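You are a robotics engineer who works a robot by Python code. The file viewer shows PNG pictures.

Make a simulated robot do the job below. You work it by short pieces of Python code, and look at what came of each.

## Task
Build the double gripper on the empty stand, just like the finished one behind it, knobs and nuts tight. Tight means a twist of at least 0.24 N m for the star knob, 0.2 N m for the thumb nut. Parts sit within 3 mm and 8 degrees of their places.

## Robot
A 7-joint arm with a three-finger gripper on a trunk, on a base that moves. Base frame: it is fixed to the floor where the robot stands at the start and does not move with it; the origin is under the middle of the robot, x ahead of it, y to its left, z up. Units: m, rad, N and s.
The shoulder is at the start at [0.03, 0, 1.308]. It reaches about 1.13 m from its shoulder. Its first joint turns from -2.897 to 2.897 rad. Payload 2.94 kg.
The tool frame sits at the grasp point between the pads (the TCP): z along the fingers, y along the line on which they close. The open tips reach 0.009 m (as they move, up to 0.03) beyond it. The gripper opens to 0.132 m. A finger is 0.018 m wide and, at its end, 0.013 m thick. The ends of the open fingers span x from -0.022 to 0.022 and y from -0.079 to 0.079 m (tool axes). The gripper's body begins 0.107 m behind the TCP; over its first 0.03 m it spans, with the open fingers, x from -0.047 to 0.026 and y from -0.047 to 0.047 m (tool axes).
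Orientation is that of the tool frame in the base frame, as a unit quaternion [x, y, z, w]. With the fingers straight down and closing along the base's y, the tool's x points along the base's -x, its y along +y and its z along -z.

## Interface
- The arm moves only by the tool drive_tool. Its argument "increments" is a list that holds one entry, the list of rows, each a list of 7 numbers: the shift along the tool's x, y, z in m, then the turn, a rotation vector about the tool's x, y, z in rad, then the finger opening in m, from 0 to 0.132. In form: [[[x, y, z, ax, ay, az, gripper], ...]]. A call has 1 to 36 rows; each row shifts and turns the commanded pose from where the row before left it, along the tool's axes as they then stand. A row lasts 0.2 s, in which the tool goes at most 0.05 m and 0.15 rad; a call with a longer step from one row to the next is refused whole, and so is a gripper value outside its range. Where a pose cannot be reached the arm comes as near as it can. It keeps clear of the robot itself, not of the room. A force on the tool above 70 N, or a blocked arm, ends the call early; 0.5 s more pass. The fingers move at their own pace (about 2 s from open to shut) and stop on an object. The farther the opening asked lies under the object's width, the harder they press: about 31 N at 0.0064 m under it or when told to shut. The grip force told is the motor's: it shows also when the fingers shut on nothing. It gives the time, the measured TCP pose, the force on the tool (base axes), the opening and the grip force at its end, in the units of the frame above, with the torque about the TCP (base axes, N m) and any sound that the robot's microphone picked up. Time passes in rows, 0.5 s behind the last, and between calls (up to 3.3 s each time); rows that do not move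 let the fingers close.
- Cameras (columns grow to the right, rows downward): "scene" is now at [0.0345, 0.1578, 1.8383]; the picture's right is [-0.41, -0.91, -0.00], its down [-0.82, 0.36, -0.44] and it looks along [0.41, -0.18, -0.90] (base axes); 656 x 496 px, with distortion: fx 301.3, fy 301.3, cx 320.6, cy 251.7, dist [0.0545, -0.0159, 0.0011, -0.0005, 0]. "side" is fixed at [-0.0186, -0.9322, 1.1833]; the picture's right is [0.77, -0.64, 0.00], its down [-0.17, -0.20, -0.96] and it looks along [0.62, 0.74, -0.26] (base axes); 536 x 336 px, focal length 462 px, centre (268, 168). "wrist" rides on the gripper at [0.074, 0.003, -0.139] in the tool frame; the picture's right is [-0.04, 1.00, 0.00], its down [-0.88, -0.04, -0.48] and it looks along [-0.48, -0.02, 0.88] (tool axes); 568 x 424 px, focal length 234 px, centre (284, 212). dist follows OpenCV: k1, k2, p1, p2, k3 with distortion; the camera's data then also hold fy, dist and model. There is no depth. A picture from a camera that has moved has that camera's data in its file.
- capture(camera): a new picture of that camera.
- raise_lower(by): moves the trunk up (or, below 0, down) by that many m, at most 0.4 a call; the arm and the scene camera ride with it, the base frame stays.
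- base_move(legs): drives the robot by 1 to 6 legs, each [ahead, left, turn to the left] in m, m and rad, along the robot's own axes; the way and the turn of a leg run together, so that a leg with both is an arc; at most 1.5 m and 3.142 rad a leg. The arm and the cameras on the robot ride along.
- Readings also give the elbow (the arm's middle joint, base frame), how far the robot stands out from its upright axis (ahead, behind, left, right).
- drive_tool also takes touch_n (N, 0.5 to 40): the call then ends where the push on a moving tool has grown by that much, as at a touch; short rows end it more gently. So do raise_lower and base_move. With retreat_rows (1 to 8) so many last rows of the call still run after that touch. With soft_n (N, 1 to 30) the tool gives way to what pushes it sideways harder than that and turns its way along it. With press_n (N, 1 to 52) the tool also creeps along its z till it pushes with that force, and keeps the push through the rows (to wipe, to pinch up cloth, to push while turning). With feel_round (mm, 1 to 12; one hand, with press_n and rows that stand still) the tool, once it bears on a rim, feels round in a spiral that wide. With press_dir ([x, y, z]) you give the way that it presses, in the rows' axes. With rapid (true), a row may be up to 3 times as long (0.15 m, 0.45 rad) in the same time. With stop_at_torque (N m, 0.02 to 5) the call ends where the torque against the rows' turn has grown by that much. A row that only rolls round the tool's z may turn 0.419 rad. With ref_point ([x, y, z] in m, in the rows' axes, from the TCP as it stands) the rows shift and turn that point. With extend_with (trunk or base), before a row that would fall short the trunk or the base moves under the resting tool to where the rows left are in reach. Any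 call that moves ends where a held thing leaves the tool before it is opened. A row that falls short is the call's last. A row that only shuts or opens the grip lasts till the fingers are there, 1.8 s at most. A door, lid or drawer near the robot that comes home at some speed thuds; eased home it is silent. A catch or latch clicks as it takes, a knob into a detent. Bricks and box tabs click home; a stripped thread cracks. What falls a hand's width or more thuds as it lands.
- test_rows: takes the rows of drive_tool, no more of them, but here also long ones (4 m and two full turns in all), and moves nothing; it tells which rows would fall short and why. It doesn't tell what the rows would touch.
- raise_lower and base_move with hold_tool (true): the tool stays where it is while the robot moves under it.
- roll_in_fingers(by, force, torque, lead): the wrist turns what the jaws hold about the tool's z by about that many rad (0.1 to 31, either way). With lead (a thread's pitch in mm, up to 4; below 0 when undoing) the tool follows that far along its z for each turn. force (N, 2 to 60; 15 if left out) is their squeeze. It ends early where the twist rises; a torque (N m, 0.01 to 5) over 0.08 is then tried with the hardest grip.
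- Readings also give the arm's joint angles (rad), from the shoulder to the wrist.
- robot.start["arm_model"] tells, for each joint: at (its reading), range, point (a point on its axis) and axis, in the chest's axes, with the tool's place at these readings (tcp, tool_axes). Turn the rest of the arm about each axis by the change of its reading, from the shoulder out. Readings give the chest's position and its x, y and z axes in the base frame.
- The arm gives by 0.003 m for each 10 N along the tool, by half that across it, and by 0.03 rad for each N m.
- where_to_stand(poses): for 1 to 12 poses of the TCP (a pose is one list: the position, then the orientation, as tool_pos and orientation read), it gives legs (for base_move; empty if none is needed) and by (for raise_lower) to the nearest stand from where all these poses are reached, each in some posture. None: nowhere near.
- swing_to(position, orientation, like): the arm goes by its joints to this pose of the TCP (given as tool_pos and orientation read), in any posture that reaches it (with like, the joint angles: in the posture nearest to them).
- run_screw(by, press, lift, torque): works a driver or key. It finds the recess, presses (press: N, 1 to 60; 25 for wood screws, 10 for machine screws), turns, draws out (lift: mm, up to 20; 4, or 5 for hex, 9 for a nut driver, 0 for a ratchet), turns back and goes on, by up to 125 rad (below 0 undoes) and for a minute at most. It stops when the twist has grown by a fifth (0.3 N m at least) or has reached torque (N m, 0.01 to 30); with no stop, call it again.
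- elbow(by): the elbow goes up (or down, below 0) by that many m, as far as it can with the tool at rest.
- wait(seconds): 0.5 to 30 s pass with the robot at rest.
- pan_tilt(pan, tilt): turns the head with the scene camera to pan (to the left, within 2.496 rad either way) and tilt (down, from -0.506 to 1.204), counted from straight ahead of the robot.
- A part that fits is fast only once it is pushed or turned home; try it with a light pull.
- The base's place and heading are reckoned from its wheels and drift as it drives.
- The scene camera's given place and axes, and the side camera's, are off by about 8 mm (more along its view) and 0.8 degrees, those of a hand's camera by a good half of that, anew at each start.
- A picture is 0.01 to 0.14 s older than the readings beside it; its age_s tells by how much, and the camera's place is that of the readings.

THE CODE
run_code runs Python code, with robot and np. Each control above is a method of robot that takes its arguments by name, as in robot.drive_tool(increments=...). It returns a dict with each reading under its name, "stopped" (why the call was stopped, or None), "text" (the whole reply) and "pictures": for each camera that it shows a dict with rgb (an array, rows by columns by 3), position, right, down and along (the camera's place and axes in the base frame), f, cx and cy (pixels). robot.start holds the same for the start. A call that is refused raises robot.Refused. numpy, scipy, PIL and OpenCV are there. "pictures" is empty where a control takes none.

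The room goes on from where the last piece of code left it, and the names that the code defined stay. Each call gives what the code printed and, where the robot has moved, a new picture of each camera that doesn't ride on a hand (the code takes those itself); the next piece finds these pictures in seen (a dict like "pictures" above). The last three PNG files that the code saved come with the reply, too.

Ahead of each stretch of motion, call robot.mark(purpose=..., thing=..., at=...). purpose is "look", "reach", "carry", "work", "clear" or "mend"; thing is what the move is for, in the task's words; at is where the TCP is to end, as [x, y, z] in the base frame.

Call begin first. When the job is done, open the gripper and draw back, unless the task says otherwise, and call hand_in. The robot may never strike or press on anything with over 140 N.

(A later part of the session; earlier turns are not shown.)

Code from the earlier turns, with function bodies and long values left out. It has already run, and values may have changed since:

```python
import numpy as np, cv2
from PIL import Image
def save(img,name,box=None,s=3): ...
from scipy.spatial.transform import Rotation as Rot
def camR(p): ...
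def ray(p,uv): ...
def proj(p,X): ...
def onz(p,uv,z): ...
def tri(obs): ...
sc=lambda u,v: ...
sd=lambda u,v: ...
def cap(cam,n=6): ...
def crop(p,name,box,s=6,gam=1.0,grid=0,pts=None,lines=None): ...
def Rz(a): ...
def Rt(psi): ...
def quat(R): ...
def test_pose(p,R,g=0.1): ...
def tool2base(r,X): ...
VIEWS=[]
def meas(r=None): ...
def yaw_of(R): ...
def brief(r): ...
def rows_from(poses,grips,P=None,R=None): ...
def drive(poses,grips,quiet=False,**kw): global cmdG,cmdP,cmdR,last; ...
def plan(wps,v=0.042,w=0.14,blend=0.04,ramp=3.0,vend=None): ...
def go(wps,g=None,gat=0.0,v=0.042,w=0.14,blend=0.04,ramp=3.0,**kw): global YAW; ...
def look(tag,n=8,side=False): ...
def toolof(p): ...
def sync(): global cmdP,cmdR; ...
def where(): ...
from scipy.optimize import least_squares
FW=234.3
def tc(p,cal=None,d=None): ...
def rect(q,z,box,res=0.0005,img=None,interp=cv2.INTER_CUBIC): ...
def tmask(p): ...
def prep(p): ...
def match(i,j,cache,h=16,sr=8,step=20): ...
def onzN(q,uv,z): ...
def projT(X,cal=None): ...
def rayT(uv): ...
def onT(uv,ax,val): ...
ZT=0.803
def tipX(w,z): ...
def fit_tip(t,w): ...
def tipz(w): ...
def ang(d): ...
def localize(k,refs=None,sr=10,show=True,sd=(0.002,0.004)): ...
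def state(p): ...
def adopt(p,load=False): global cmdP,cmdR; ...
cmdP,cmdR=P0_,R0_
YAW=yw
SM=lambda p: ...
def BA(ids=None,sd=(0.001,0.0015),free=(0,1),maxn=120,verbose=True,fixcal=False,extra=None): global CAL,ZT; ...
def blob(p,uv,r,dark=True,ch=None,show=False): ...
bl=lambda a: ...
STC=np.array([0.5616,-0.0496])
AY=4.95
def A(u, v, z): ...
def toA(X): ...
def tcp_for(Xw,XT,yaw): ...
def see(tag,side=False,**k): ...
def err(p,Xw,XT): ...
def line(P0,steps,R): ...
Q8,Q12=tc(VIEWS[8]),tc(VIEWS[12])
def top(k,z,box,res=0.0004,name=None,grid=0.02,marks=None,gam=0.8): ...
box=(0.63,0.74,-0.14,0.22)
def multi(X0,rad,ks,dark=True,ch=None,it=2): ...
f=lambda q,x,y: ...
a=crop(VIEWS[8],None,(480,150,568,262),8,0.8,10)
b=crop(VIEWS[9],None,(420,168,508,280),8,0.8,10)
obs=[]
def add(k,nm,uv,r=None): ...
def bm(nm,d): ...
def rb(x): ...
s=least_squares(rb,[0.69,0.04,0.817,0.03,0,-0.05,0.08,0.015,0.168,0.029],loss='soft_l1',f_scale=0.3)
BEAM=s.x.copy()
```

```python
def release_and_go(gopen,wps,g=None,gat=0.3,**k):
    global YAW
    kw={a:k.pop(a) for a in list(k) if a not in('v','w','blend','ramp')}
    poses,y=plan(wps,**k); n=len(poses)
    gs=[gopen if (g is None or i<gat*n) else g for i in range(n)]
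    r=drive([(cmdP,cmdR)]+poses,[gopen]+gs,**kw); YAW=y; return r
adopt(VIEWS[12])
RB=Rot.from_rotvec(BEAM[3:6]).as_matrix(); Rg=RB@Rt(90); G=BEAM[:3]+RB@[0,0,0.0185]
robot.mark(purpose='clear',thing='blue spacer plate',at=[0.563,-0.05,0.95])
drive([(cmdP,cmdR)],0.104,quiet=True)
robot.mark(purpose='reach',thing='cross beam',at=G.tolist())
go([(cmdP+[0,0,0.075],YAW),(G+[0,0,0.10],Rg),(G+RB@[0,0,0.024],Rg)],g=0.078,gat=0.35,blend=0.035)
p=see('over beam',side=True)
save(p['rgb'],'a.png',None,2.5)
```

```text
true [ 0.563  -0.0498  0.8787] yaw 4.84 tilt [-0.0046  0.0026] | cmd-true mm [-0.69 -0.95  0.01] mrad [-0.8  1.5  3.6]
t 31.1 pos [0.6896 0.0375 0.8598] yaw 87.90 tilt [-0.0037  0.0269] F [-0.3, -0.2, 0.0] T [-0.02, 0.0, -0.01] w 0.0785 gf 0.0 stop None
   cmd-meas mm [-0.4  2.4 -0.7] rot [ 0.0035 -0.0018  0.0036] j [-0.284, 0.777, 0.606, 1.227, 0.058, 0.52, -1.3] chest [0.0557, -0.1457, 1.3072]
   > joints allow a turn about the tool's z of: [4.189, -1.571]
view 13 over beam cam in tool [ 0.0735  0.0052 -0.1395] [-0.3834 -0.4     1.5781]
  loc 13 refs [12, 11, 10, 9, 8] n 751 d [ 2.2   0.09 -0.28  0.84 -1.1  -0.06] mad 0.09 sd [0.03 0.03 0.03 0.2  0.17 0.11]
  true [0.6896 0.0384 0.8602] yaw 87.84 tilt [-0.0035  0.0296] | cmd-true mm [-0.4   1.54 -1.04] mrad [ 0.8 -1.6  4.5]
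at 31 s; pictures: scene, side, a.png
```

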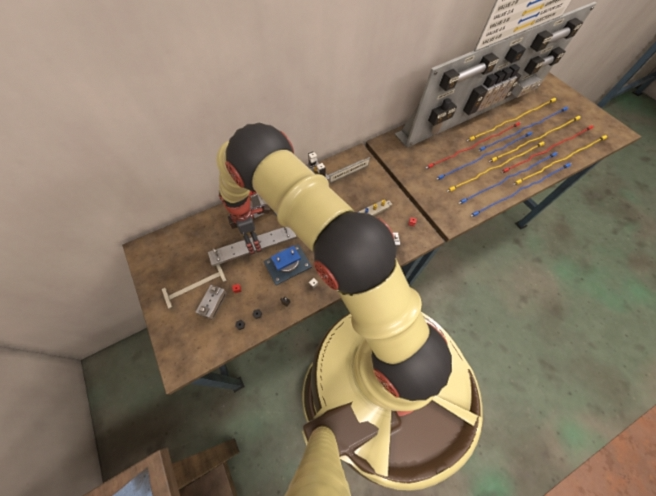

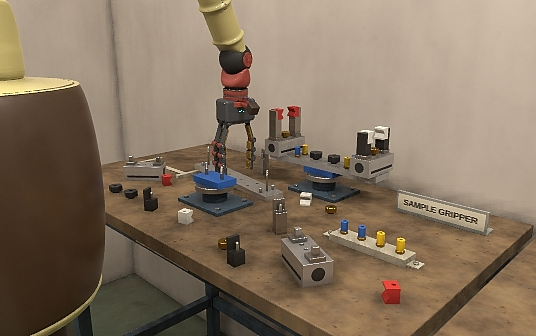

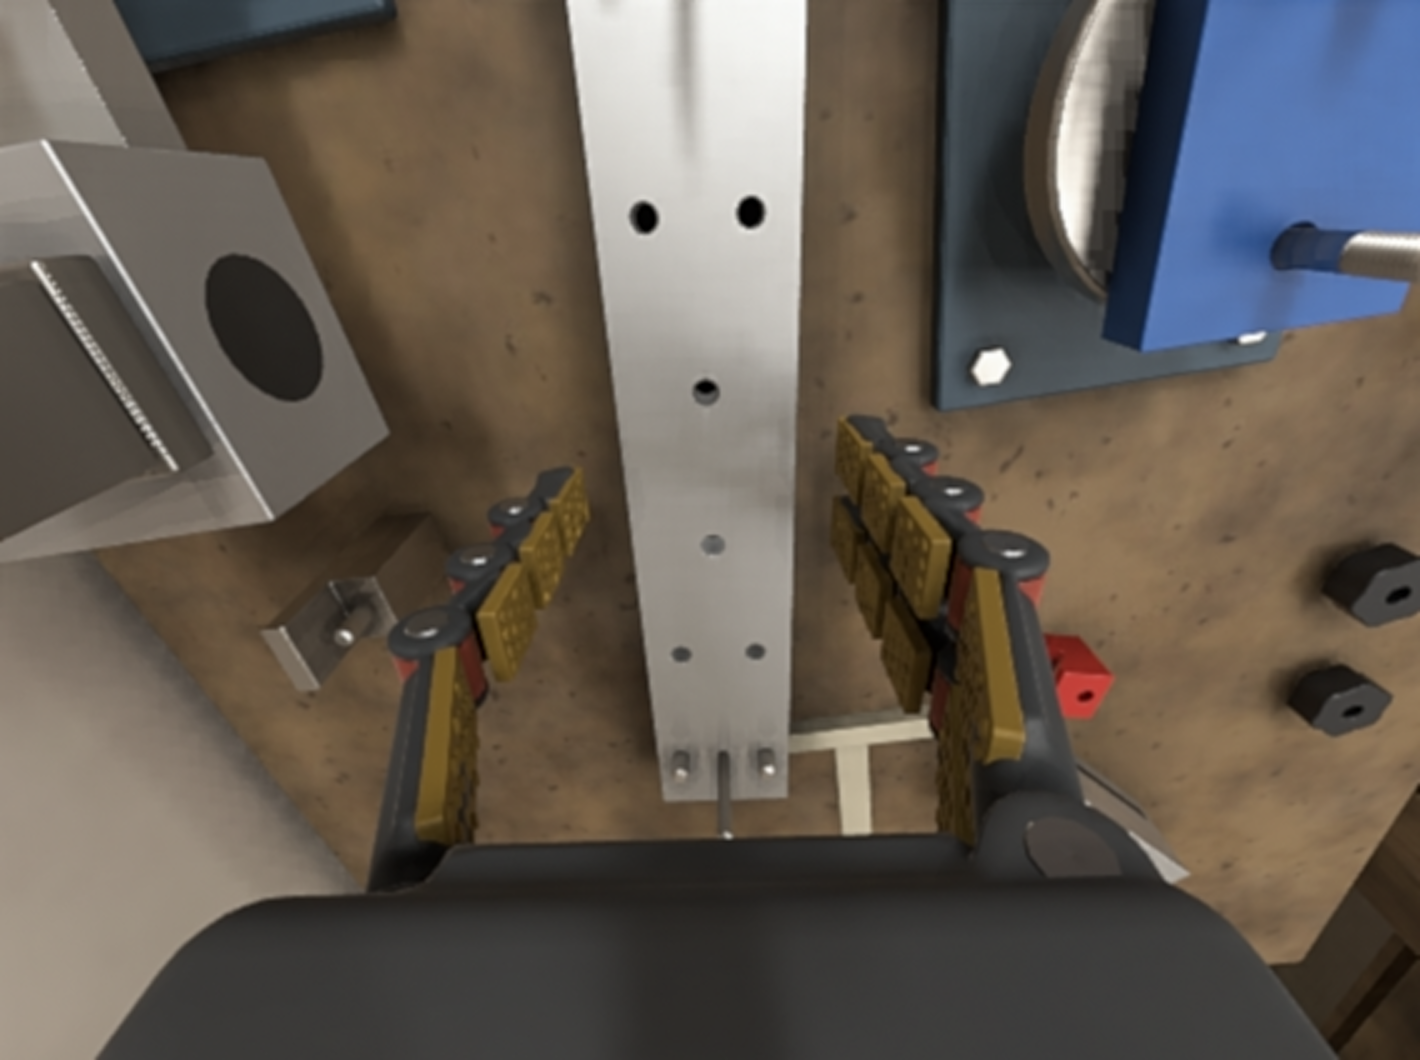

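```python
BA(verbose=False)
def beam_obs(k,names,pose):
    q=tc(VIEWS[k]); out=[]
    for nm in names:
        X=pose(bm(nm,BEAM[6:])); uv=proj(q,X)[0]; r=0.0042*FW/((X-q['position'])@q['along'])
        c=blob(VIEWS[k],uv,r*0.93); out.append((k,nm,c)); print(nm,uv.round(1),(c-uv).round(2))
    return out
HN=['hR','hL','fRf','fRb','fLf','fLb']
obs+=beam_obs(13,HN,lambda X:BEAM[:3]+RB@X)
s=least_squares(rb,BEAM,loss='soft_l1',f_scale=0.3); print(s.x.round(4),s.x[2]-ZT,np.degrees(s.x[3:6])); print(s.fun.round(1)); BEAM=s.x.copy()
RB=Rot.from_rotvec(BEAM[3:6]).as_matrix(); Rg=RB@Rt(90); G=BEAM[:3]+RB@[0,0,0.0185]
adopt(VIEWS[13])
a,y=plan([(G,Rg)],v=0.012,ramp=1.5)
drive(a+[(G,Rg)],[0.078]*(len(a)-1)+[0.072,0.050]); YAW=y
p=see('beam gripped')
save(p['rgb'],'a.png',None,2.5)
```

```text
CAL [ 1.35  0.21 -4.07 -1.2   9.19 -3.93] ZT 0.7977 sd [0.26 0.22 0.42 0.45 0.48 1.22 0.6 ] rms 0.57 it 2
d rms [0.65 0.35 0.78 0.83 0.85 1.08]
hR [281.3 157. ] [ 0.66 -0.27]
hL [284.2 217.8] [ 0.57 -0.4 ]
fRf [299.1  85. ] [ 0.86 -0.53]
fRb [256.7  87.1] [ 0.29 -0.48]
fLf [301.1 260.5] [ 0.66 -0.26]
fLb [271.6 261.5] [ 0.48 -0.17]
[ 0.6885  0.041   0.8168  0.0305  0.0036 -0.0319  0.0782  0.015   0.1664  0.0294] 0.019090754621028383 [ 1.74838899  0.20910474 -1.83034873]
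[-0.4  0.1  0.1  0.  -0.1  0.   0.1  0.1  0.   0.2 -0.  -0.  -0.  -0.  -0.1  0.1 -0.1 -0.  -0.1  0.1  0.2 -0.1 -0.3  0.2  0.   0.  -0.2 -0.   0.2 -0.8  0.1
 -0.1  0.2 -0.1  0.  -0.1 -0.1 -0.1 -0.3 -0.1 -0.1 -0.   0.   0.2 -0.1  0.   0.1  0.1  0.1  0.1  0.   0. ]
  true [0.6889 0.0383 0.8602] yaw 87.83 tilt [-0.0037  0.0295] | cmd-true mm [ 0.29  1.67 -1.06] mrad [ 0.9 -1.8  4.7]
t 33.4 pos [0.6888 0.0401 0.8358] yaw 88.22 tilt [0.0018 0.0268] F [-1.4, 1.2, 3.8] T [-0.11, 0.06, 0.02] w 0.0579 gf 30.9 stop None
   cmd-meas mm [-0.2  0.3 -0.5] rot [ 0.0037  0.005  -0.0008] j [-0.29, 0.826, 0.609, 1.197, 0.052, 0.494, -1.299] chest [0.0542, -0.1452, 1.3074]
   > joints allow a turn about the tool's z of: [4.189, -1.571]
view 14 beam gripped cam in tool [ 0.0736  0.0024 -0.1388] [-0.3814 -0.3977  1.5755]
  loc 14 refs [13, 12, 11, 10, 9] n 840 d [-0.55  0.19 -0.05  0.26 -0.44 -1.19] mad 0.08 sd [0.03 0.02 0.03 0.2  0.18 0.1 ]
  true [0.6887 0.0406 0.8355] yaw 88.27 tilt [0.0019 0.0264] | cmd-true mm [-0.1  -0.18 -0.24] mrad [ 4.2  5.1 -1.7]
at 33 s; pictures: scene, side, a.png
```

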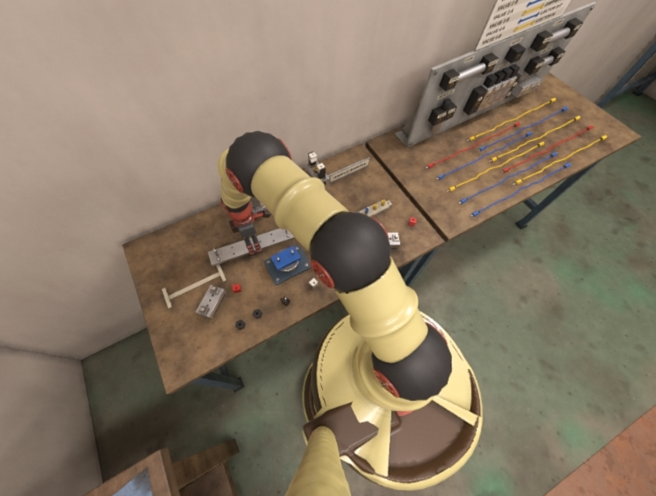

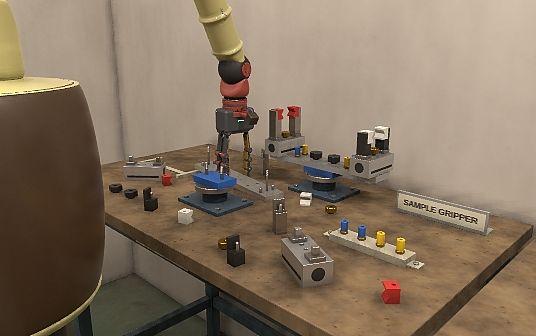

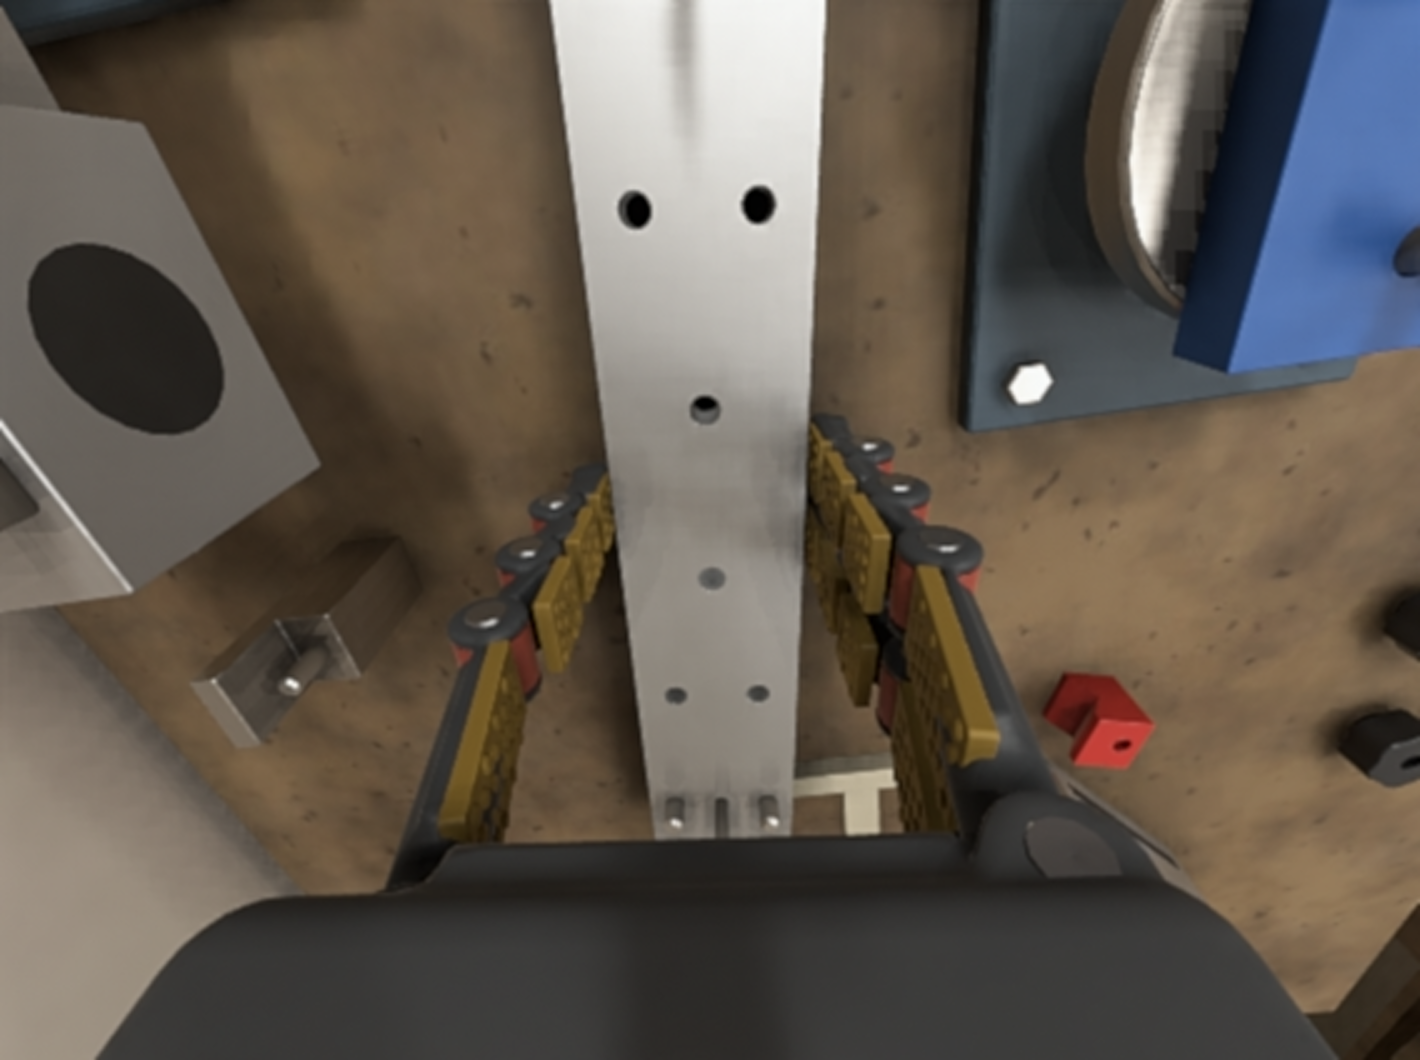

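```python
def beam_in_hand(k):
    q=tc(VIEWS[k]); global BT
    ob=beam_obs(k,HN,lambda X:q['P']+q['R']@(BT[:3]+Rot.from_rotvec(BT[3:]).as_matrix()@Rt(90).T@X))
    fn=lambda x:np.concatenate([projT(x[:3]+Rot.from_rotvec(x[3:]).as_matrix()@Rt(90).T@bm(nm,BEAM[6:]))[0]-uv for _,nm,uv in ob]+[(x[3:4]-BT[3:4])/0.02])
    s=least_squares(fn,BT); BT=s.x; print('beam in hand',(BT*1e3).round(2),s.fun.round(2))
BT=np.array([0,0,0.0185,0,0,0.])
beam_in_hand(14)
robot.mark(purpose='carry',thing='cross beam',at=A(0,0,0.0965).tolist())
adopt(VIEWS[14],True)
T=tcp_for(A(0,0,0.0963+0.008),[BT[0],BT[1],BT[2]+0.014],AY+90)
go([(cmdP+[0,0,0.118],YAW),(T+[0,0,0.025],AY+90),(T,AY+90)],v=0.03,w=0.08,blend=0.035)
p=see('beam pre',side=True); beam_in_hand(15)
save(p['rgb'],'a.png',None,2.5)
```

```text
hR [281.5 164. ] [ 0.1  -0.13]
hL [284.5 231.1] [-0.09 -0.14]
fRf [302.8  81.5] [ 0.26 -0.12]
fRb [253.2  83.7] [ 0.1  -0.22]
fLf [302.9 277. ] [0.03 0.01]
fLb [270.1 277.9] [-0.2  -0.08]
beam in hand [ 0.1   0.01 18.45 -0.21  0.07  1.34] [-0.04  0.01  0.06  0.07 -0.06 -0.03  0.07 -0.01 -0.13 -0.03  0.09  0.01 -0.01]
  true [0.6887 0.0406 0.8355] yaw 88.27 tilt [0.0019 0.0264] | cmd-true mm [-0.1  -0.18 -0.24] mrad [ 4.2  5.1 -1.7]
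t 36.5 pos [ 0.5611 -0.0497  0.9337] yaw 94.78 tilt [-0.0043  0.0012] F [0.2, -0.6, -7.3] T [-0.02, 0.0, 0.01] w 0.0577 gf 30.8 stop None
   cmd-meas mm [0.5 0.2 0.8] rot [-0.0012 -0.0043  0.0029] j [-0.199, 0.37, 0.749, 1.653, 0.007, 0.368, -1.464] chest [0.0546, -0.1463, 1.3059]
   > joints allow a turn about the tool's z of: [4.363, -1.396]
view 15 beam pre cam in tool [ 0.0734  0.0021 -0.1404] [-0.3822 -0.3991  1.5782]
  loc 15 refs [10, 11, 9, 12, 13] n 756 d [ 1.01 -0.47 -0.45 -0.1  -0.45  0.56] mad 0.11 sd [0.04 0.02 0.03 0.12 0.17 0.07]
  true [ 0.5629 -0.0494  0.9347] yaw 94.77 tilt [-0.0046  0.0016] | cmd-true mm [-1.28 -0.06 -0.22] mrad [-1.6 -4.6  3.2]
hR [281.6 163.8] [ 0.01 -0.19]
hL [284.4 231. ] [-0.07 -0.04]
fRf [303.   81.3] [-0.14  0.14]
fRb [253.3  83.5] [0.11 0.06]
fLf [302.8 276.9] [0.06 0.04]
fLb [270.  277.9] [-0.13  0.02]
beam in hand [ 0.06 -0.02 18.81 -0.28 -4.87  1.5 ] [-0.04  0.04  0.02 -0.07  0.02 -0.04  0.    0.03 -0.1   0.01  0.09  0.03 -0.  ]
at 36 s; pictures: scene, side, a.png
```

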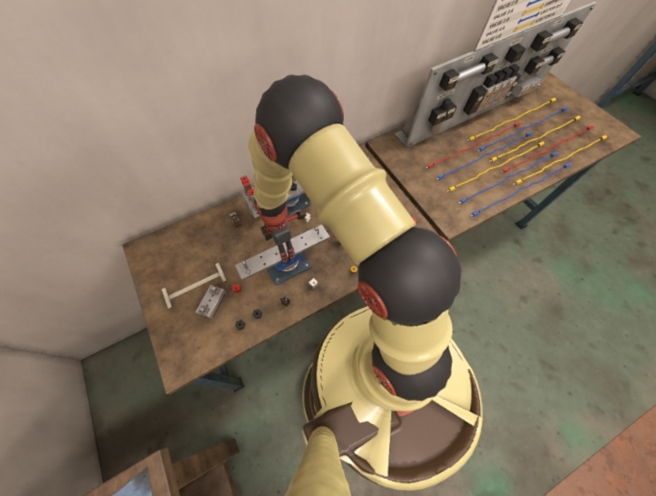

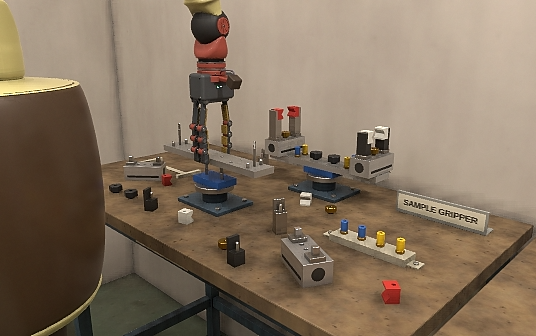

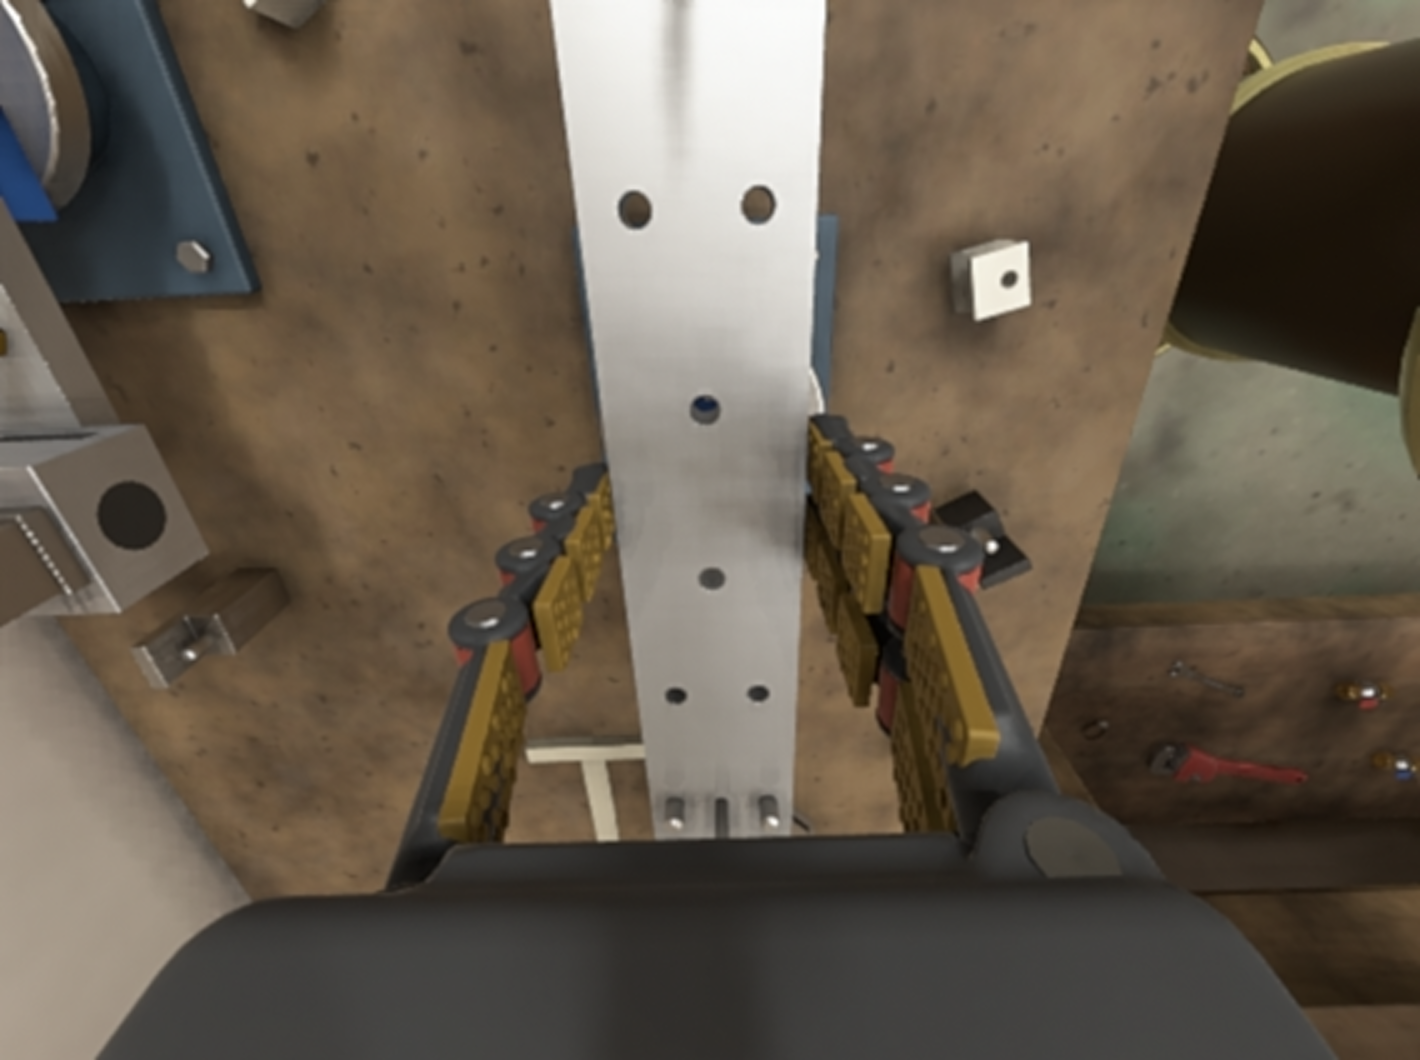

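```python
SOBS=[(8,'A',(358.2,96.3)),(9,'A',(239.8,113)),(8,'B',(458.2,94.2)),(9,'B',(343.6,108.8)),(8,'C',(351,161.6)),(8,'tR',(409.2,143.3)),(8,'tL',(466.5,142.3)),(12,'tR',(239,222)),(12,'tL',(327.4,218.7)),
 (12,'A',(211.6,135.6)),(12,'B',(351,130.2)),(12,'hR',(245.6,202.2)),(12,'hL',(320.5,199.3)),(13,'D',(991/2.5-.3,366/2.5-.3)),(14,'D',(1029/2.5-.3,383/2.5-.3)),(8,'fR',(390.8,136.2)),(8,'fL',(439.6,135.2))]
SOBS=[(k,n,(blob(VIEWS[k],uv,{13:7.2,14:8.2}[k],dark=False) if n=='D' else uv)) for k,n,uv in SOBS]
def stand_fit():
    global STC,AY
    def M(n,x):
        u,v,z={'A':(-x[3],-x[4],x[5]),'B':(x[3],-x[4],x[5]),'C':(-x[3],x[4],x[5]),'D':(x[3],x[4],x[5]),'tR':(-0.028,0,x[6]),'tL':(0.028,0,x[6]),'hR':(-0.028,0,0.064),'hL':(0.028,0,0.064),'fR':(-0.028,0,0.05),'fL':(0.028,0,0.05)}[n]
        return np.r_[x[:2],ZT]+Rz(x[2])@[v,u,z]
    s=least_squares(lambda x:np.concatenate([proj(tc(VIEWS[k]),M(n,x))[0]-uv for k,n,uv in SOBS]),[*STC,np.radians(AY),0.06,0.04,0.015,0.096],loss='soft_l1',f_scale=0.3)
    print('stand',s.x.round(5),np.degrees(s.x[2]).round(2),s.fun.round(1)); STC=s.x[:2].copy(); AY=np.degrees(s.x[2])
BA(verbose=False); stand_fit()
RBT=Rot.from_rotvec(BT[3:]).as_matrix(); XT=BT[:3]+RBT@[0,0,0.014]
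e=err(VIEWS[15],A(0,0,0.0963),XT); adopt(VIEWS[15])
Rn=Rt(AY+90)@RBT.T
P=A(0,0,0.0963+0.004)-Rn@XT
r=drive([(P,Rn)]+line(P,[-0.0015]*5+[-0.002,-0.003],Rn),0.050,touch_n=4)
p=see('beam in',side=True); beam_in_hand(16); err(p,A(0,0,0.0963),XT)
```

```text
CAL [ 1.37  0.23 -4.12 -1.1   9.29 -3.82] ZT 0.7978 sd [0.24 0.2  0.41 0.42 0.44 1.15 0.58] rms 0.58 it 2
d rms [0.66 0.35 0.74 0.77 0.79 1.06]
stand [ 0.56113 -0.05016  0.08476  0.05981  0.04016  0.01523  0.09606] 4.86 [ 0.3  0.2  0.2  0.1 -0.1  0.2 -0.   0.2 -0.1  0.3 -0.1  0.4  0.   0.4 -0.2 -0.2  0.1 -0.   0.1  0.1  0.  -0.3  0.3 -1.7 -0.2 -1.6 -0.1  0.1 -0.1  0.1 -0.6
 -0.7 -0.7 -0.7]
  part - target mm [1.56 0.86 7.83]
  true [ 0.5628 -0.0494  0.9347] yaw 94.77 tilt [-0.0048  0.0016] | cmd-true mm [-1.23 -0.14 -0.24] mrad [-1.6 -4.8  3.2]
t 38.4 pos [ 0.5603 -0.0509  0.9179] yaw 95.19 tilt [ 0.003  -0.0027] F [1.7, 1.3, -7.0] T [0.03, -0.06, -0.03] w 0.0577 gf 30.7 stop None
   cmd-meas mm [0.8 0.9 0.5] rot [-0.0021  0.0022 -0.0043] j [-0.201, 0.393, 0.766, 1.644, -0.007, 0.33, -1.454] chest [0.0549, -0.1464, 1.3058]
   > joints allow a turn about the tool's z of: [4.363, -1.571]
view 16 beam in cam in tool [ 0.0733  0.0035 -0.1393] [-0.3813 -0.3996  1.5779]
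  loc 16 refs [15, 11, 10, 12, 9] n 1375 d [ 0.67  0.38  0.58  0.95 -0.78  0.24] mad 0.08 sd [0.02 0.02 0.02 0.1  0.11 0.05]
  true [ 0.5605 -0.0498  0.9188] yaw 95.16 tilt [ 0.004  -0.0015] | cmd-true mm [ 0.63 -0.21 -0.41] mrad [-3.3  3.3 -3.9]
hR [281.6 163.7] [ 0.04 -0.09]
hL [284.4 230.9] [-0.06  0.05]
fRf [302.9  81.5] [-0.02 -0.03]
fRb [253.4  83.6] [-0.09 -0.07]
fLf [302.8 277. ] [ 0.1  -0.03]
fLb [270.  277.9] [-0.09 -0.09]
beam in hand [ 0.1  -0.03 18.77 -0.53 -4.15  1.42] [-0.07  0.07  0.05 -0.07  0.   -0.04  0.03  0.01 -0.11 -0.01  0.08  0.05 -0.01]
  part - target mm [-0.52  0.32 -8.09]
at 38 s; pictures: scene, side
```

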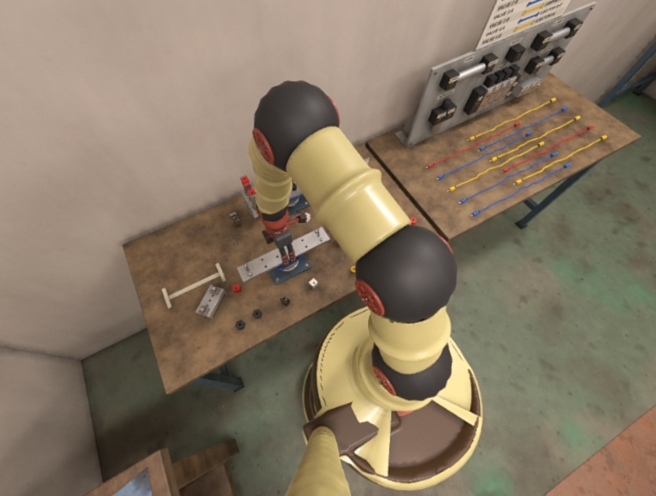

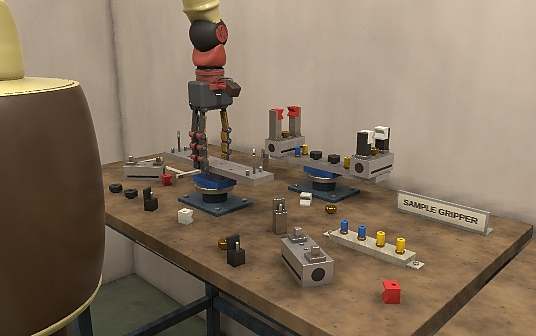

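```python
st=[[0.0005,0.0002,-0.004],-0.005,-0.005,-0.004,-0.003]+[-0.0012]*7
r=drive(line(cmdP,st,cmdR),0.050,touch_n=9)
p=see('beam down',side=True); beam_in_hand(17); err(p,A(0,0,0.064),XT)
crop(p['side'],'b.png',(150,130,290,225),10,0.8,10)
crop(p,'a.png',(215,140,355,270),8,0.8,5)
```

```text
t 39.8 pos [ 0.5619 -0.0507  0.9087] yaw 95.27 tilt [ 0.0016 -0.0042] F [0.0, 1.2, -7.9] T [-0.03, -0.01, 0.0] w 0.0577 gf 30.6 stop stopped in row 4: the force on the tool changed by as much as was asked; the commanded pose now lies on the row's line, as far along as the tool got
   cmd-meas mm [ -0.3   0.9 -19.7] rot [-0.0007  0.0009 -0.0057] j [-0.201, 0.412, 0.77, 1.63, -0.007, 0.321, -1.457] chest [0.0557, -0.1461, 1.3058]
   > joints allow a turn about the tool's z of: [4.363, -1.571]
   > stopped in row 4: the force on the tool changed by as much as was asked; the commanded pose now lies on the row's line, as far along as the tool got
view 17 beam down cam in tool [ 0.0734  0.0039 -0.1402] [-0.3822 -0.4014  1.5765]
  loc 17 refs [16, 15, 11, 10, 12] n 1902 d [ 0.47  0.   -0.69 -0.26  2.14 -0.31] mad 0.08 sd [0.02 0.01 0.01 0.09 0.09 0.04]
  true [ 0.5615 -0.0499  0.9093] yaw 95.26 tilt [ 0.0004 -0.0023] | cmd-true mm [ 0.4  -0.78 -0.65] mrad [-1.9 -1.2  0.1]
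hR [281.5 163.7] [ 0.23 -0.66]
hL [284.4 230.9] [0.12 0.61]
fRf [302.9  81.4] [-0.64 -0.58]
fRb [253.4  83.6] [ 0.17 -0.54]
fLf [302.8 277. ] [0.38 1.9 ]
fLb [270.  277.9] [0.76 5.47]
beam in hand [  0.59   0.14  17.92  14.01 -58.56  -2.93] [-0.2  -0.21  0.24  0.4  -0.12 -0.02  0.04  0.1   0.61  1.4  -0.5  -1.7   0.73]
  part - target mm [ 0.39  0.17 14.77]
at 40 s; pictures: scene, side, b.png, a.png
```

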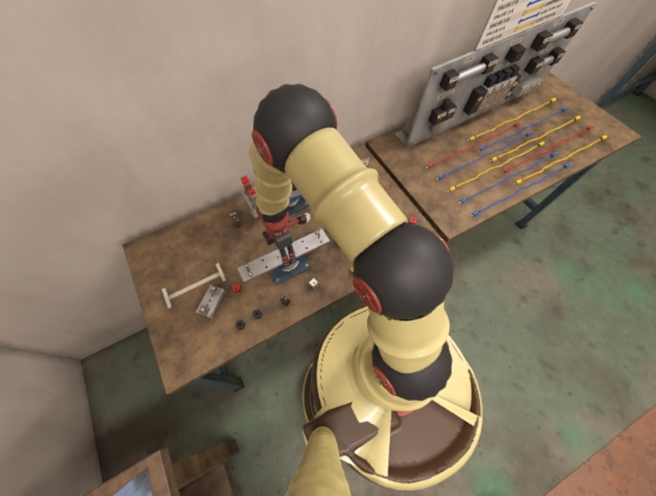

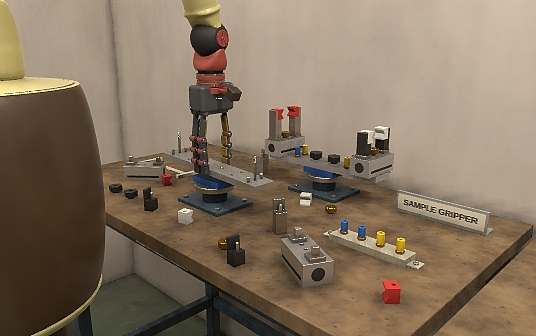

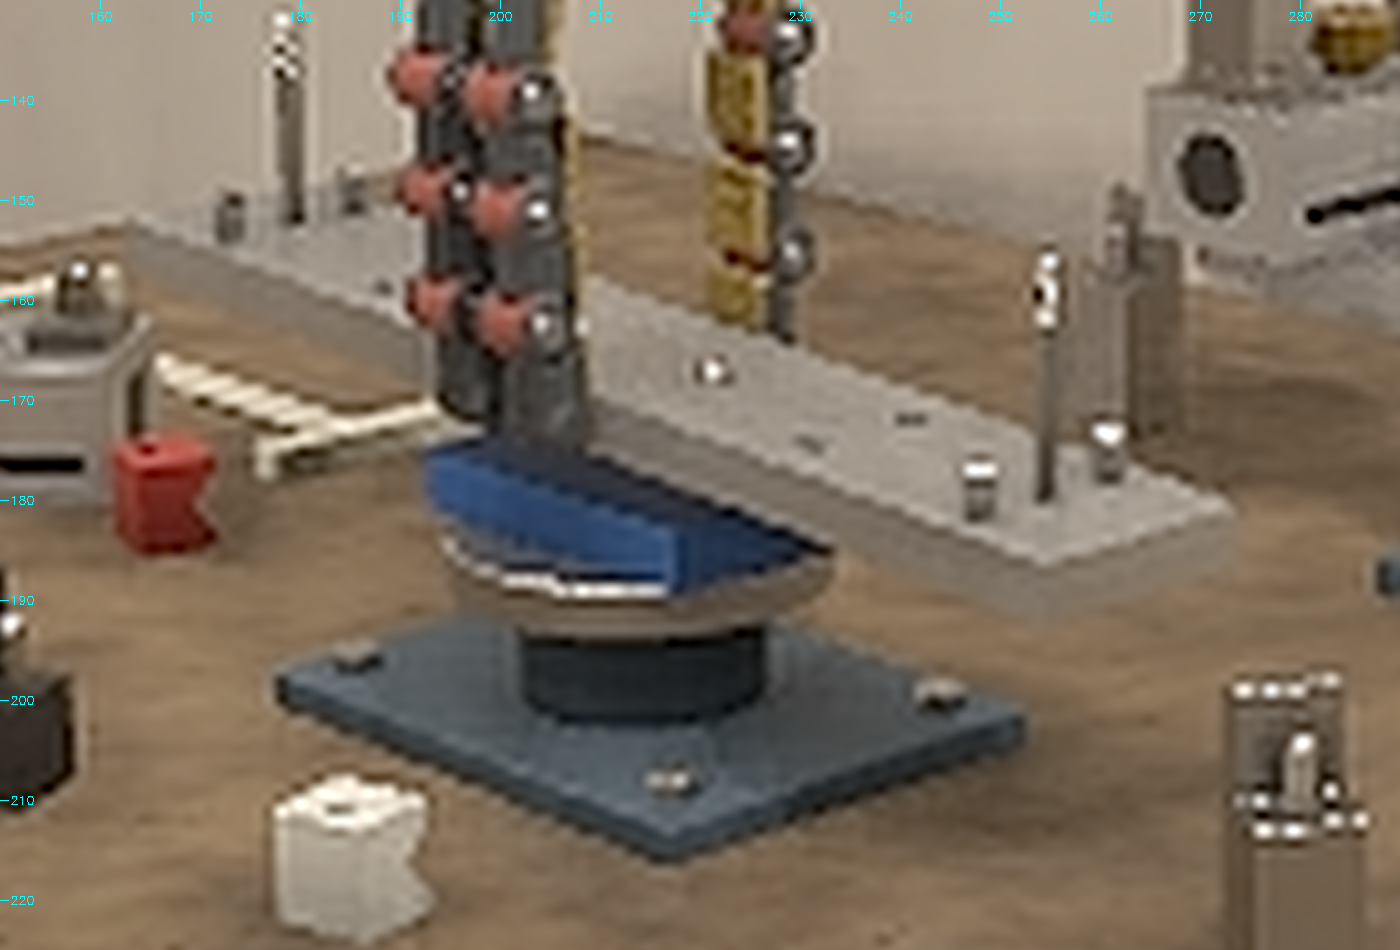

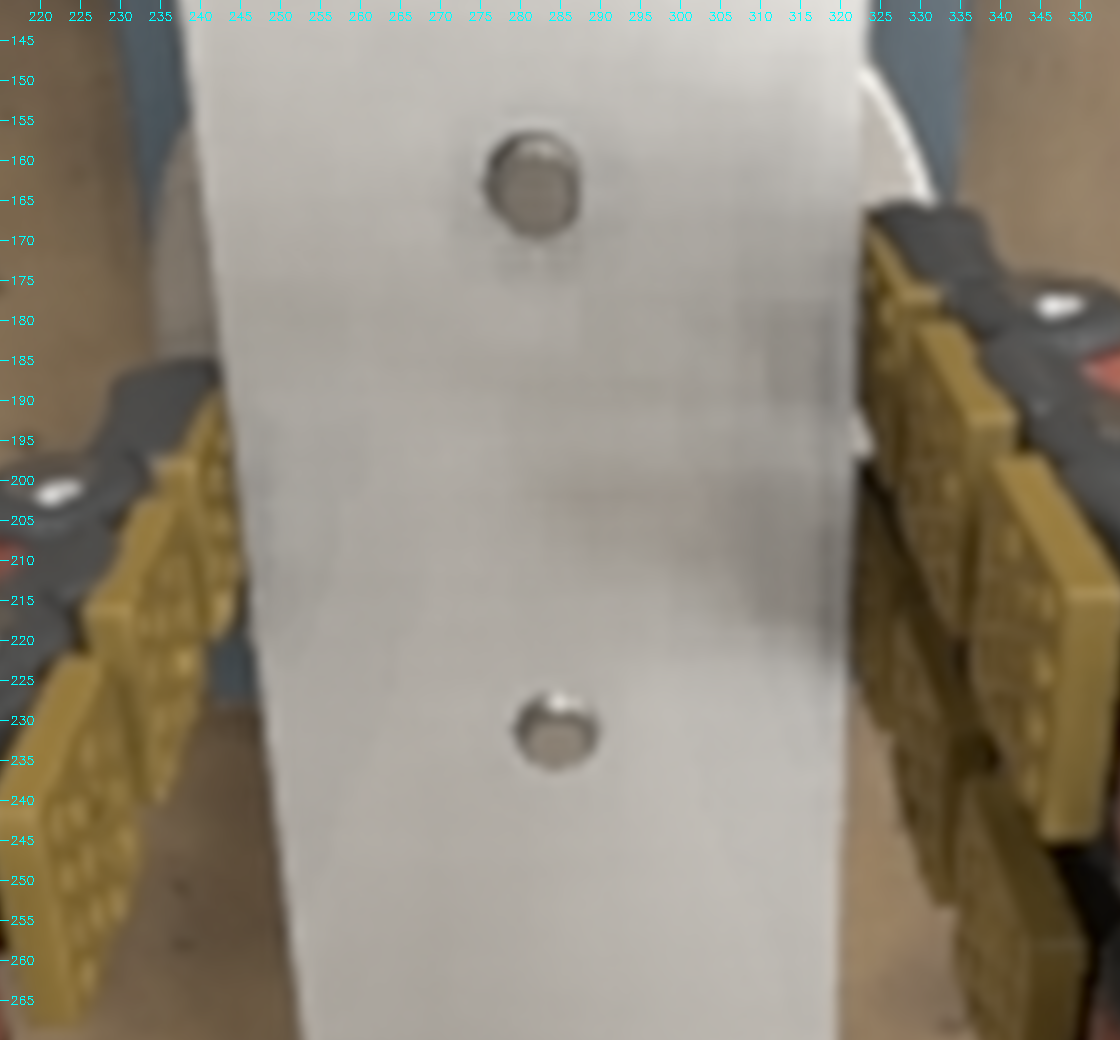

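```python
HN=['fRf','fRb','fLf','fLb']
BT[3]=0; BT[4]=-0.045
beam_in_hand(17); BT[3]=0; beam_in_hand(17)
q=tc(VIEWS[17]); RBT=Rot.from_rotvec(BT[3:]).as_matrix()
Rw=q['R']@RBT@Rt(90).T; print('beam normal',Rw[:,2],'yaw',np.degrees(np.arctan2(Rw[1,0],Rw[0,0])))
for nm in('hR','hL'):
    for dz in(0,0.014):
        X=q['P']+q['R']@(BT[:3]+RBT@(Rt(90).T@bm(nm,BEAM[6:])+[0,0,dz])); print(nm,dz,(toA(X)*1e3).round(2))
print(proj(q,[A(-0.028,0,0.096),A(0.028,0,0.096)]))
a=crop(VIEWS[17],None,(265,148,300,180),20,0.8,5); b=crop(VIEWS[17],None,(267,215,302,247),20,0.8,5); Image.fromarray(np.hstack([a,b])).save('a.png')
crop(VIEWS[17],'b.png',(245,255,335,340),12,0.8,5)
```

```text
fRf [302.3  80.7] [-0.08  0.19]
fRb [253.5  83. ] [0.08 0.03]
fLf [303.7 279.6] [-0.42 -0.27]
fLb [270.3 280.7] [-0.32 -0.48]
beam in hand [  0.53  -0.04  18.44  -0.64 -44.83  -0.83] [ 0.01 -0.02  0.    0.02  0.   -0.07 -0.02  0.07 -0.03]
fRf [302.2  80.8] [-0.01  0.02]
fRb [253.6  83.1] [ 0.   -0.02]
fLf [303.2 279.3] [-0.01  0.08]
fLb [269.9 280.3] [ 0.02 -0.07]
beam in hand [  0.54  -0.04  18.45  -0.6  -44.98  -0.84] [ 0.01 -0.02  0.    0.02  0.01 -0.07 -0.02  0.07 -0.03]
beam normal [ 0.00433994 -0.04239443  0.99909153] yaw 5.312592096961477
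hR 0 [-28.35   0.65  91.94]
hR 0.014 [-27.75   0.64  77.95]
hL 0 [27.6   0.21 94.32]
hL 0.014 [28.2   0.2  80.34]
[[282.32566587 164.90861509]
 [284.70851853 232.94849747]]
at 40 s; pictures: a.png, b.png
```

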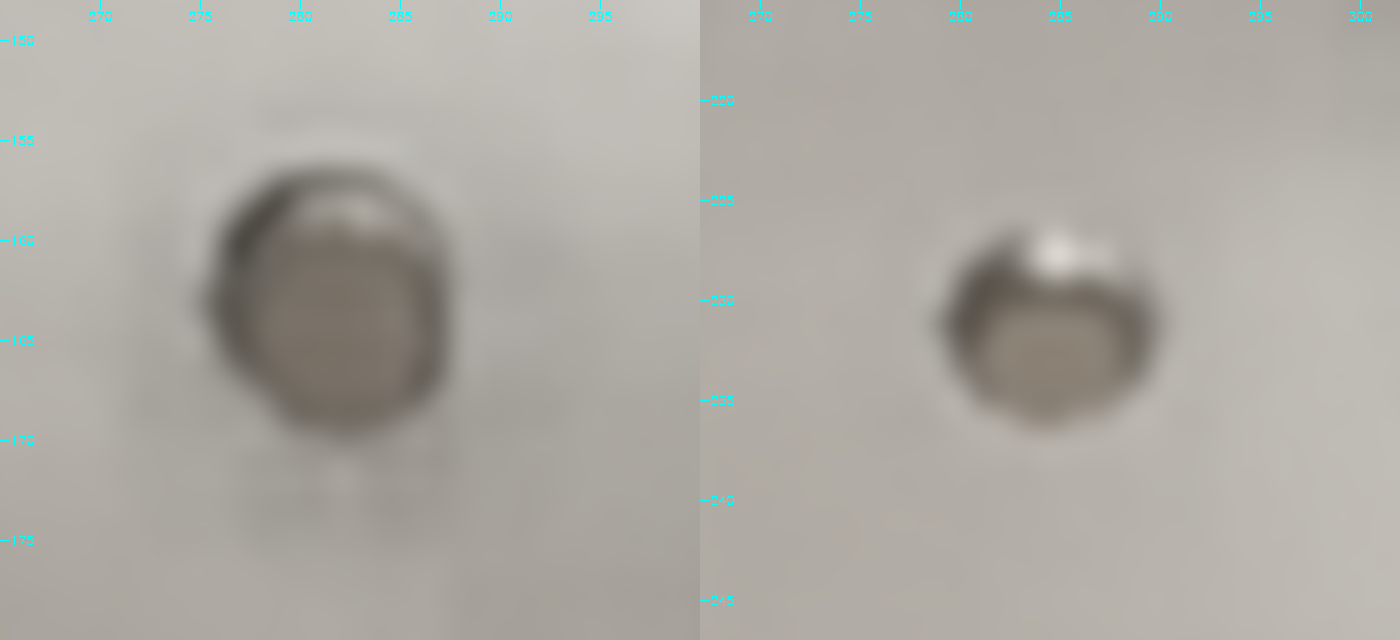

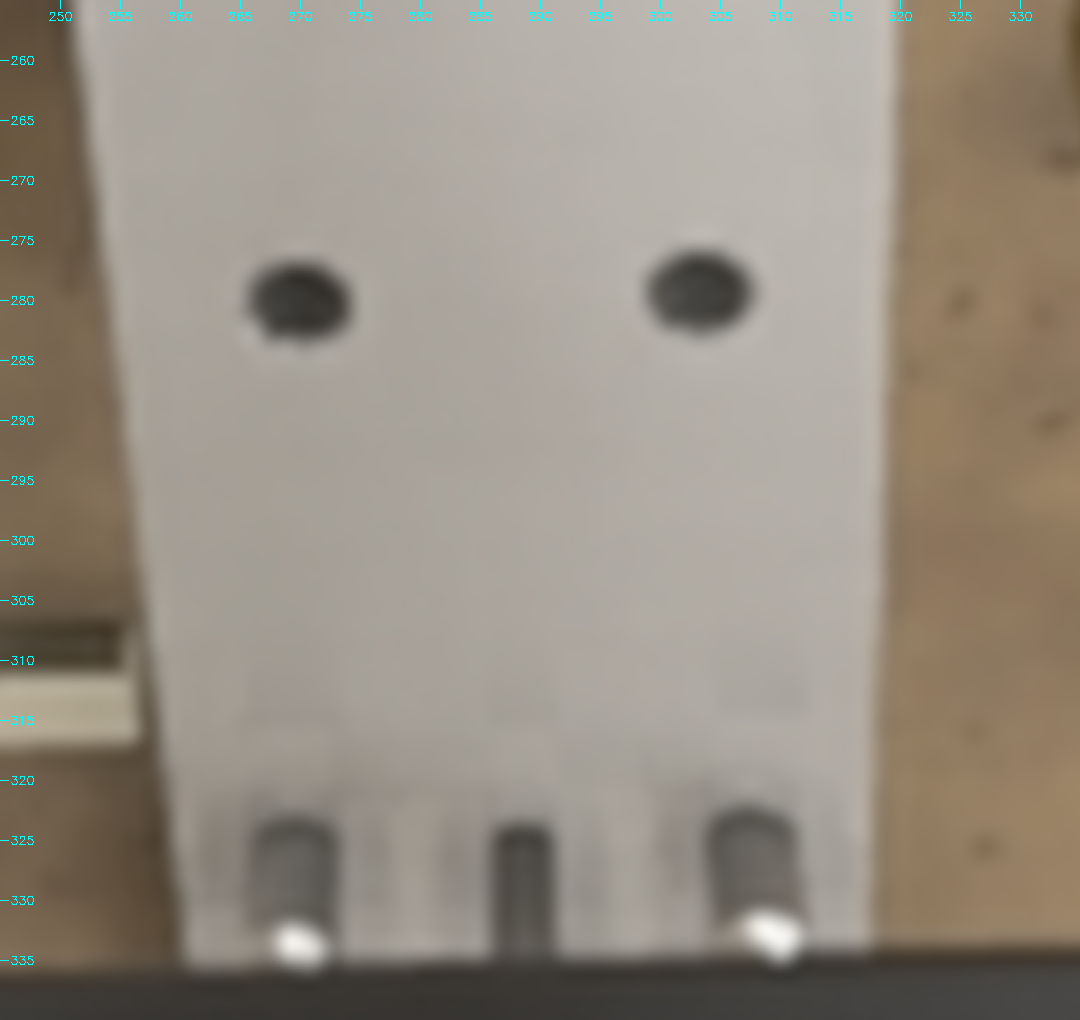

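```python
adopt(VIEWS[17])
XM=BT[:3]+RBT@[0,0,0.007]
Rn=Rt(4.75+90)@RBT.T
zc=toA(q['P']+q['R']@XM)[2]
P=A(0.0001,0,zc+0.001)-Rn@XM
a,y=plan([(P,Rn)],v=0.002,w=0.02,ramp=1.0); YAW=y
r=drive(a+line(P,[-0.0012]*6,Rn),0.050,touch_n=6)
p=see('beam down2',side=True); BT[3]=0; beam_in_hand(18)
def beam_state(k):
    q=tc(VIEWS[k]); RBT=Rot.from_rotvec(BT[3:]).as_matrix()
    Rw=q['R']@RBT@Rt(90).T; print('beam normal',Rw[:,2].round(4),'yaw',np.degrees(np.arctan2(Rw[1,0],Rw[0,0])))
    for nm in('hR','hL'):
        X=q['P']+q['R']@(BT[:3]+RBT@(Rt(90).T@bm(nm,BEAM[6:])+[0,0,0.014])); print(nm,(toA(X)*1e3).round(2))
beam_state(18)
```

```text
true [ 0.5615 -0.0499  0.9093] yaw 95.26 tilt [ 0.0004 -0.0023] | cmd-true mm [ 0.4  -0.78 -0.65] mrad [-1.9 -1.2  0.1]
t 42.1 pos [ 0.5595 -0.0493  0.9017] yaw 94.87 tilt [ 0.009  -0.0463] F [1.0, -4.7, -7.8] T [-0.12, -0.03, -0.04] w 0.0577 gf 30.2 stop None
   cmd-meas mm [1.5 0.6 1.4] rot [ 0.0016  0.0046 -0.003 ] j [-0.23, 0.422, 0.782, 1.616, -0.155, 0.321, -1.278] chest [0.0554, -0.1466, 1.3058]
   > joints allow a turn about the tool's z of: [4.189, -1.745]
view 18 beam down2 cam in tool [ 0.0732  0.0032 -0.1399] [-0.381  -0.3976  1.5789]
  loc 18 refs [17, 16, 15, 11, 12] n 2329 d [ 1.18  0.64  0.27  0.44 -0.02  0.36] mad 0.07 sd [0.02 0.01 0.01 0.09 0.09 0.04]
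  true [ 0.5603 -0.048   0.9028] yaw 94.82 tilt [ 0.0082 -0.0472] | cmd-true mm [ 0.63 -0.73  0.33] mrad [ 2.4  3.8 -2. ]
fRf [302.2  80.8] [-0.   -0.02]
fRb [253.6  83.1] [-0.   -0.04]
fLf [303.2 279.3] [-0.02  0.06]
fLb [269.9 280.3] [ 0.03 -0.09]
beam in hand [  0.55  -0.04  18.44  -0.62 -44.82  -0.83] [ 0.01 -0.01  0.    0.01  0.01 -0.07 -0.03  0.07 -0.03]
beam normal [-0.0038  0.0026  1.    ] yaw 4.866655982051584
hR [-27.22  -0.44  72.7 ]
hL [28.78 -0.45 72.53]
at 42 s; pictures: scene, side
```

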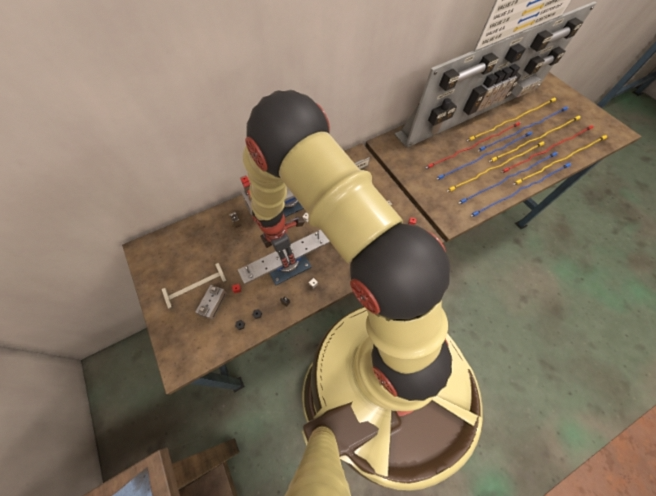

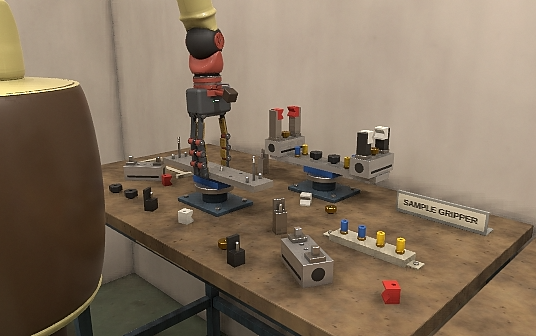

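```python
st=[[0.0002,-0.0006,-0.0008],[0.0002,-0.0005,-0.0012]]+[-0.0012]*11
r=drive(line(cmdP,st,cmdR),0.050,touch_n=11)
p=see('beam down3',side=True); BT[3]=0; beam_in_hand(19); beam_state(19)
crop(p['side'],'b.png',(150,130,290,225),10,0.8,10)
```

```text
t 44.9 pos [ 0.5602 -0.0492  0.8965] yaw 94.79 tilt [ 0.0091 -0.0491] F [1.5, -2.6, -7.2] T [0.03, -0.04, -0.04] w 0.0577 gf 30.0 stop stopped in row 11: the force on the tool changed by as much as was asked; the commanded pose now lies on the row's line, as far along as the tool got
   cmd-meas mm [ 1.2 -0.6 -8.6] rot [ 0.0044  0.0048 -0.0015] j [-0.232, 0.436, 0.785, 1.606, -0.161, 0.314, -1.272] chest [0.0565, -0.1469, 1.3057]
   > joints allow a turn about the tool's z of: [4.189, -1.745]
   > stopped in row 11: the force on the tool changed by as much as was asked; the commanded pose now lies on the row's line, as far along as the tool got
view 19 beam down3 cam in tool [ 0.0728  0.0032 -0.1391] [-0.3833 -0.3972  1.5771]
  loc 19 refs [18, 17, 16, 15, 12] n 2822 d [ 0.81  0.12 -0.41  1.08 -1.07 -0.51] mad 0.06 sd [0.02 0.01 0.01 0.08 0.08 0.04]
  true [ 0.5603 -0.0479  0.8961] yaw 94.80 tilt [ 0.0079 -0.0481] | cmd-true mm [-0.14 -1.28  0.4 ] mrad [-1.  -1.2 -0.2]
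fRf [302.2  80.8] [0.   0.02]
fRb [253.6  83. ] [-0.02 -0.04]
fLf [303.2 279.3] [-0.03  0.06]
fLb [269.9 280.2] [ 0.03 -0.08]
beam in hand [  0.55  -0.04  18.41  -0.54 -44.14  -0.77] [ 0.01 -0.03  0.    0.03  0.02 -0.07 -0.04  0.06 -0.03]
beam normal [-0.0036  0.0042  1.    ] yaw 4.842306855909004
hR [-27.21  -0.45  66.08]
hL [28.79 -0.44 65.83]
at 45 s; pictures: scene, side, b.png
```

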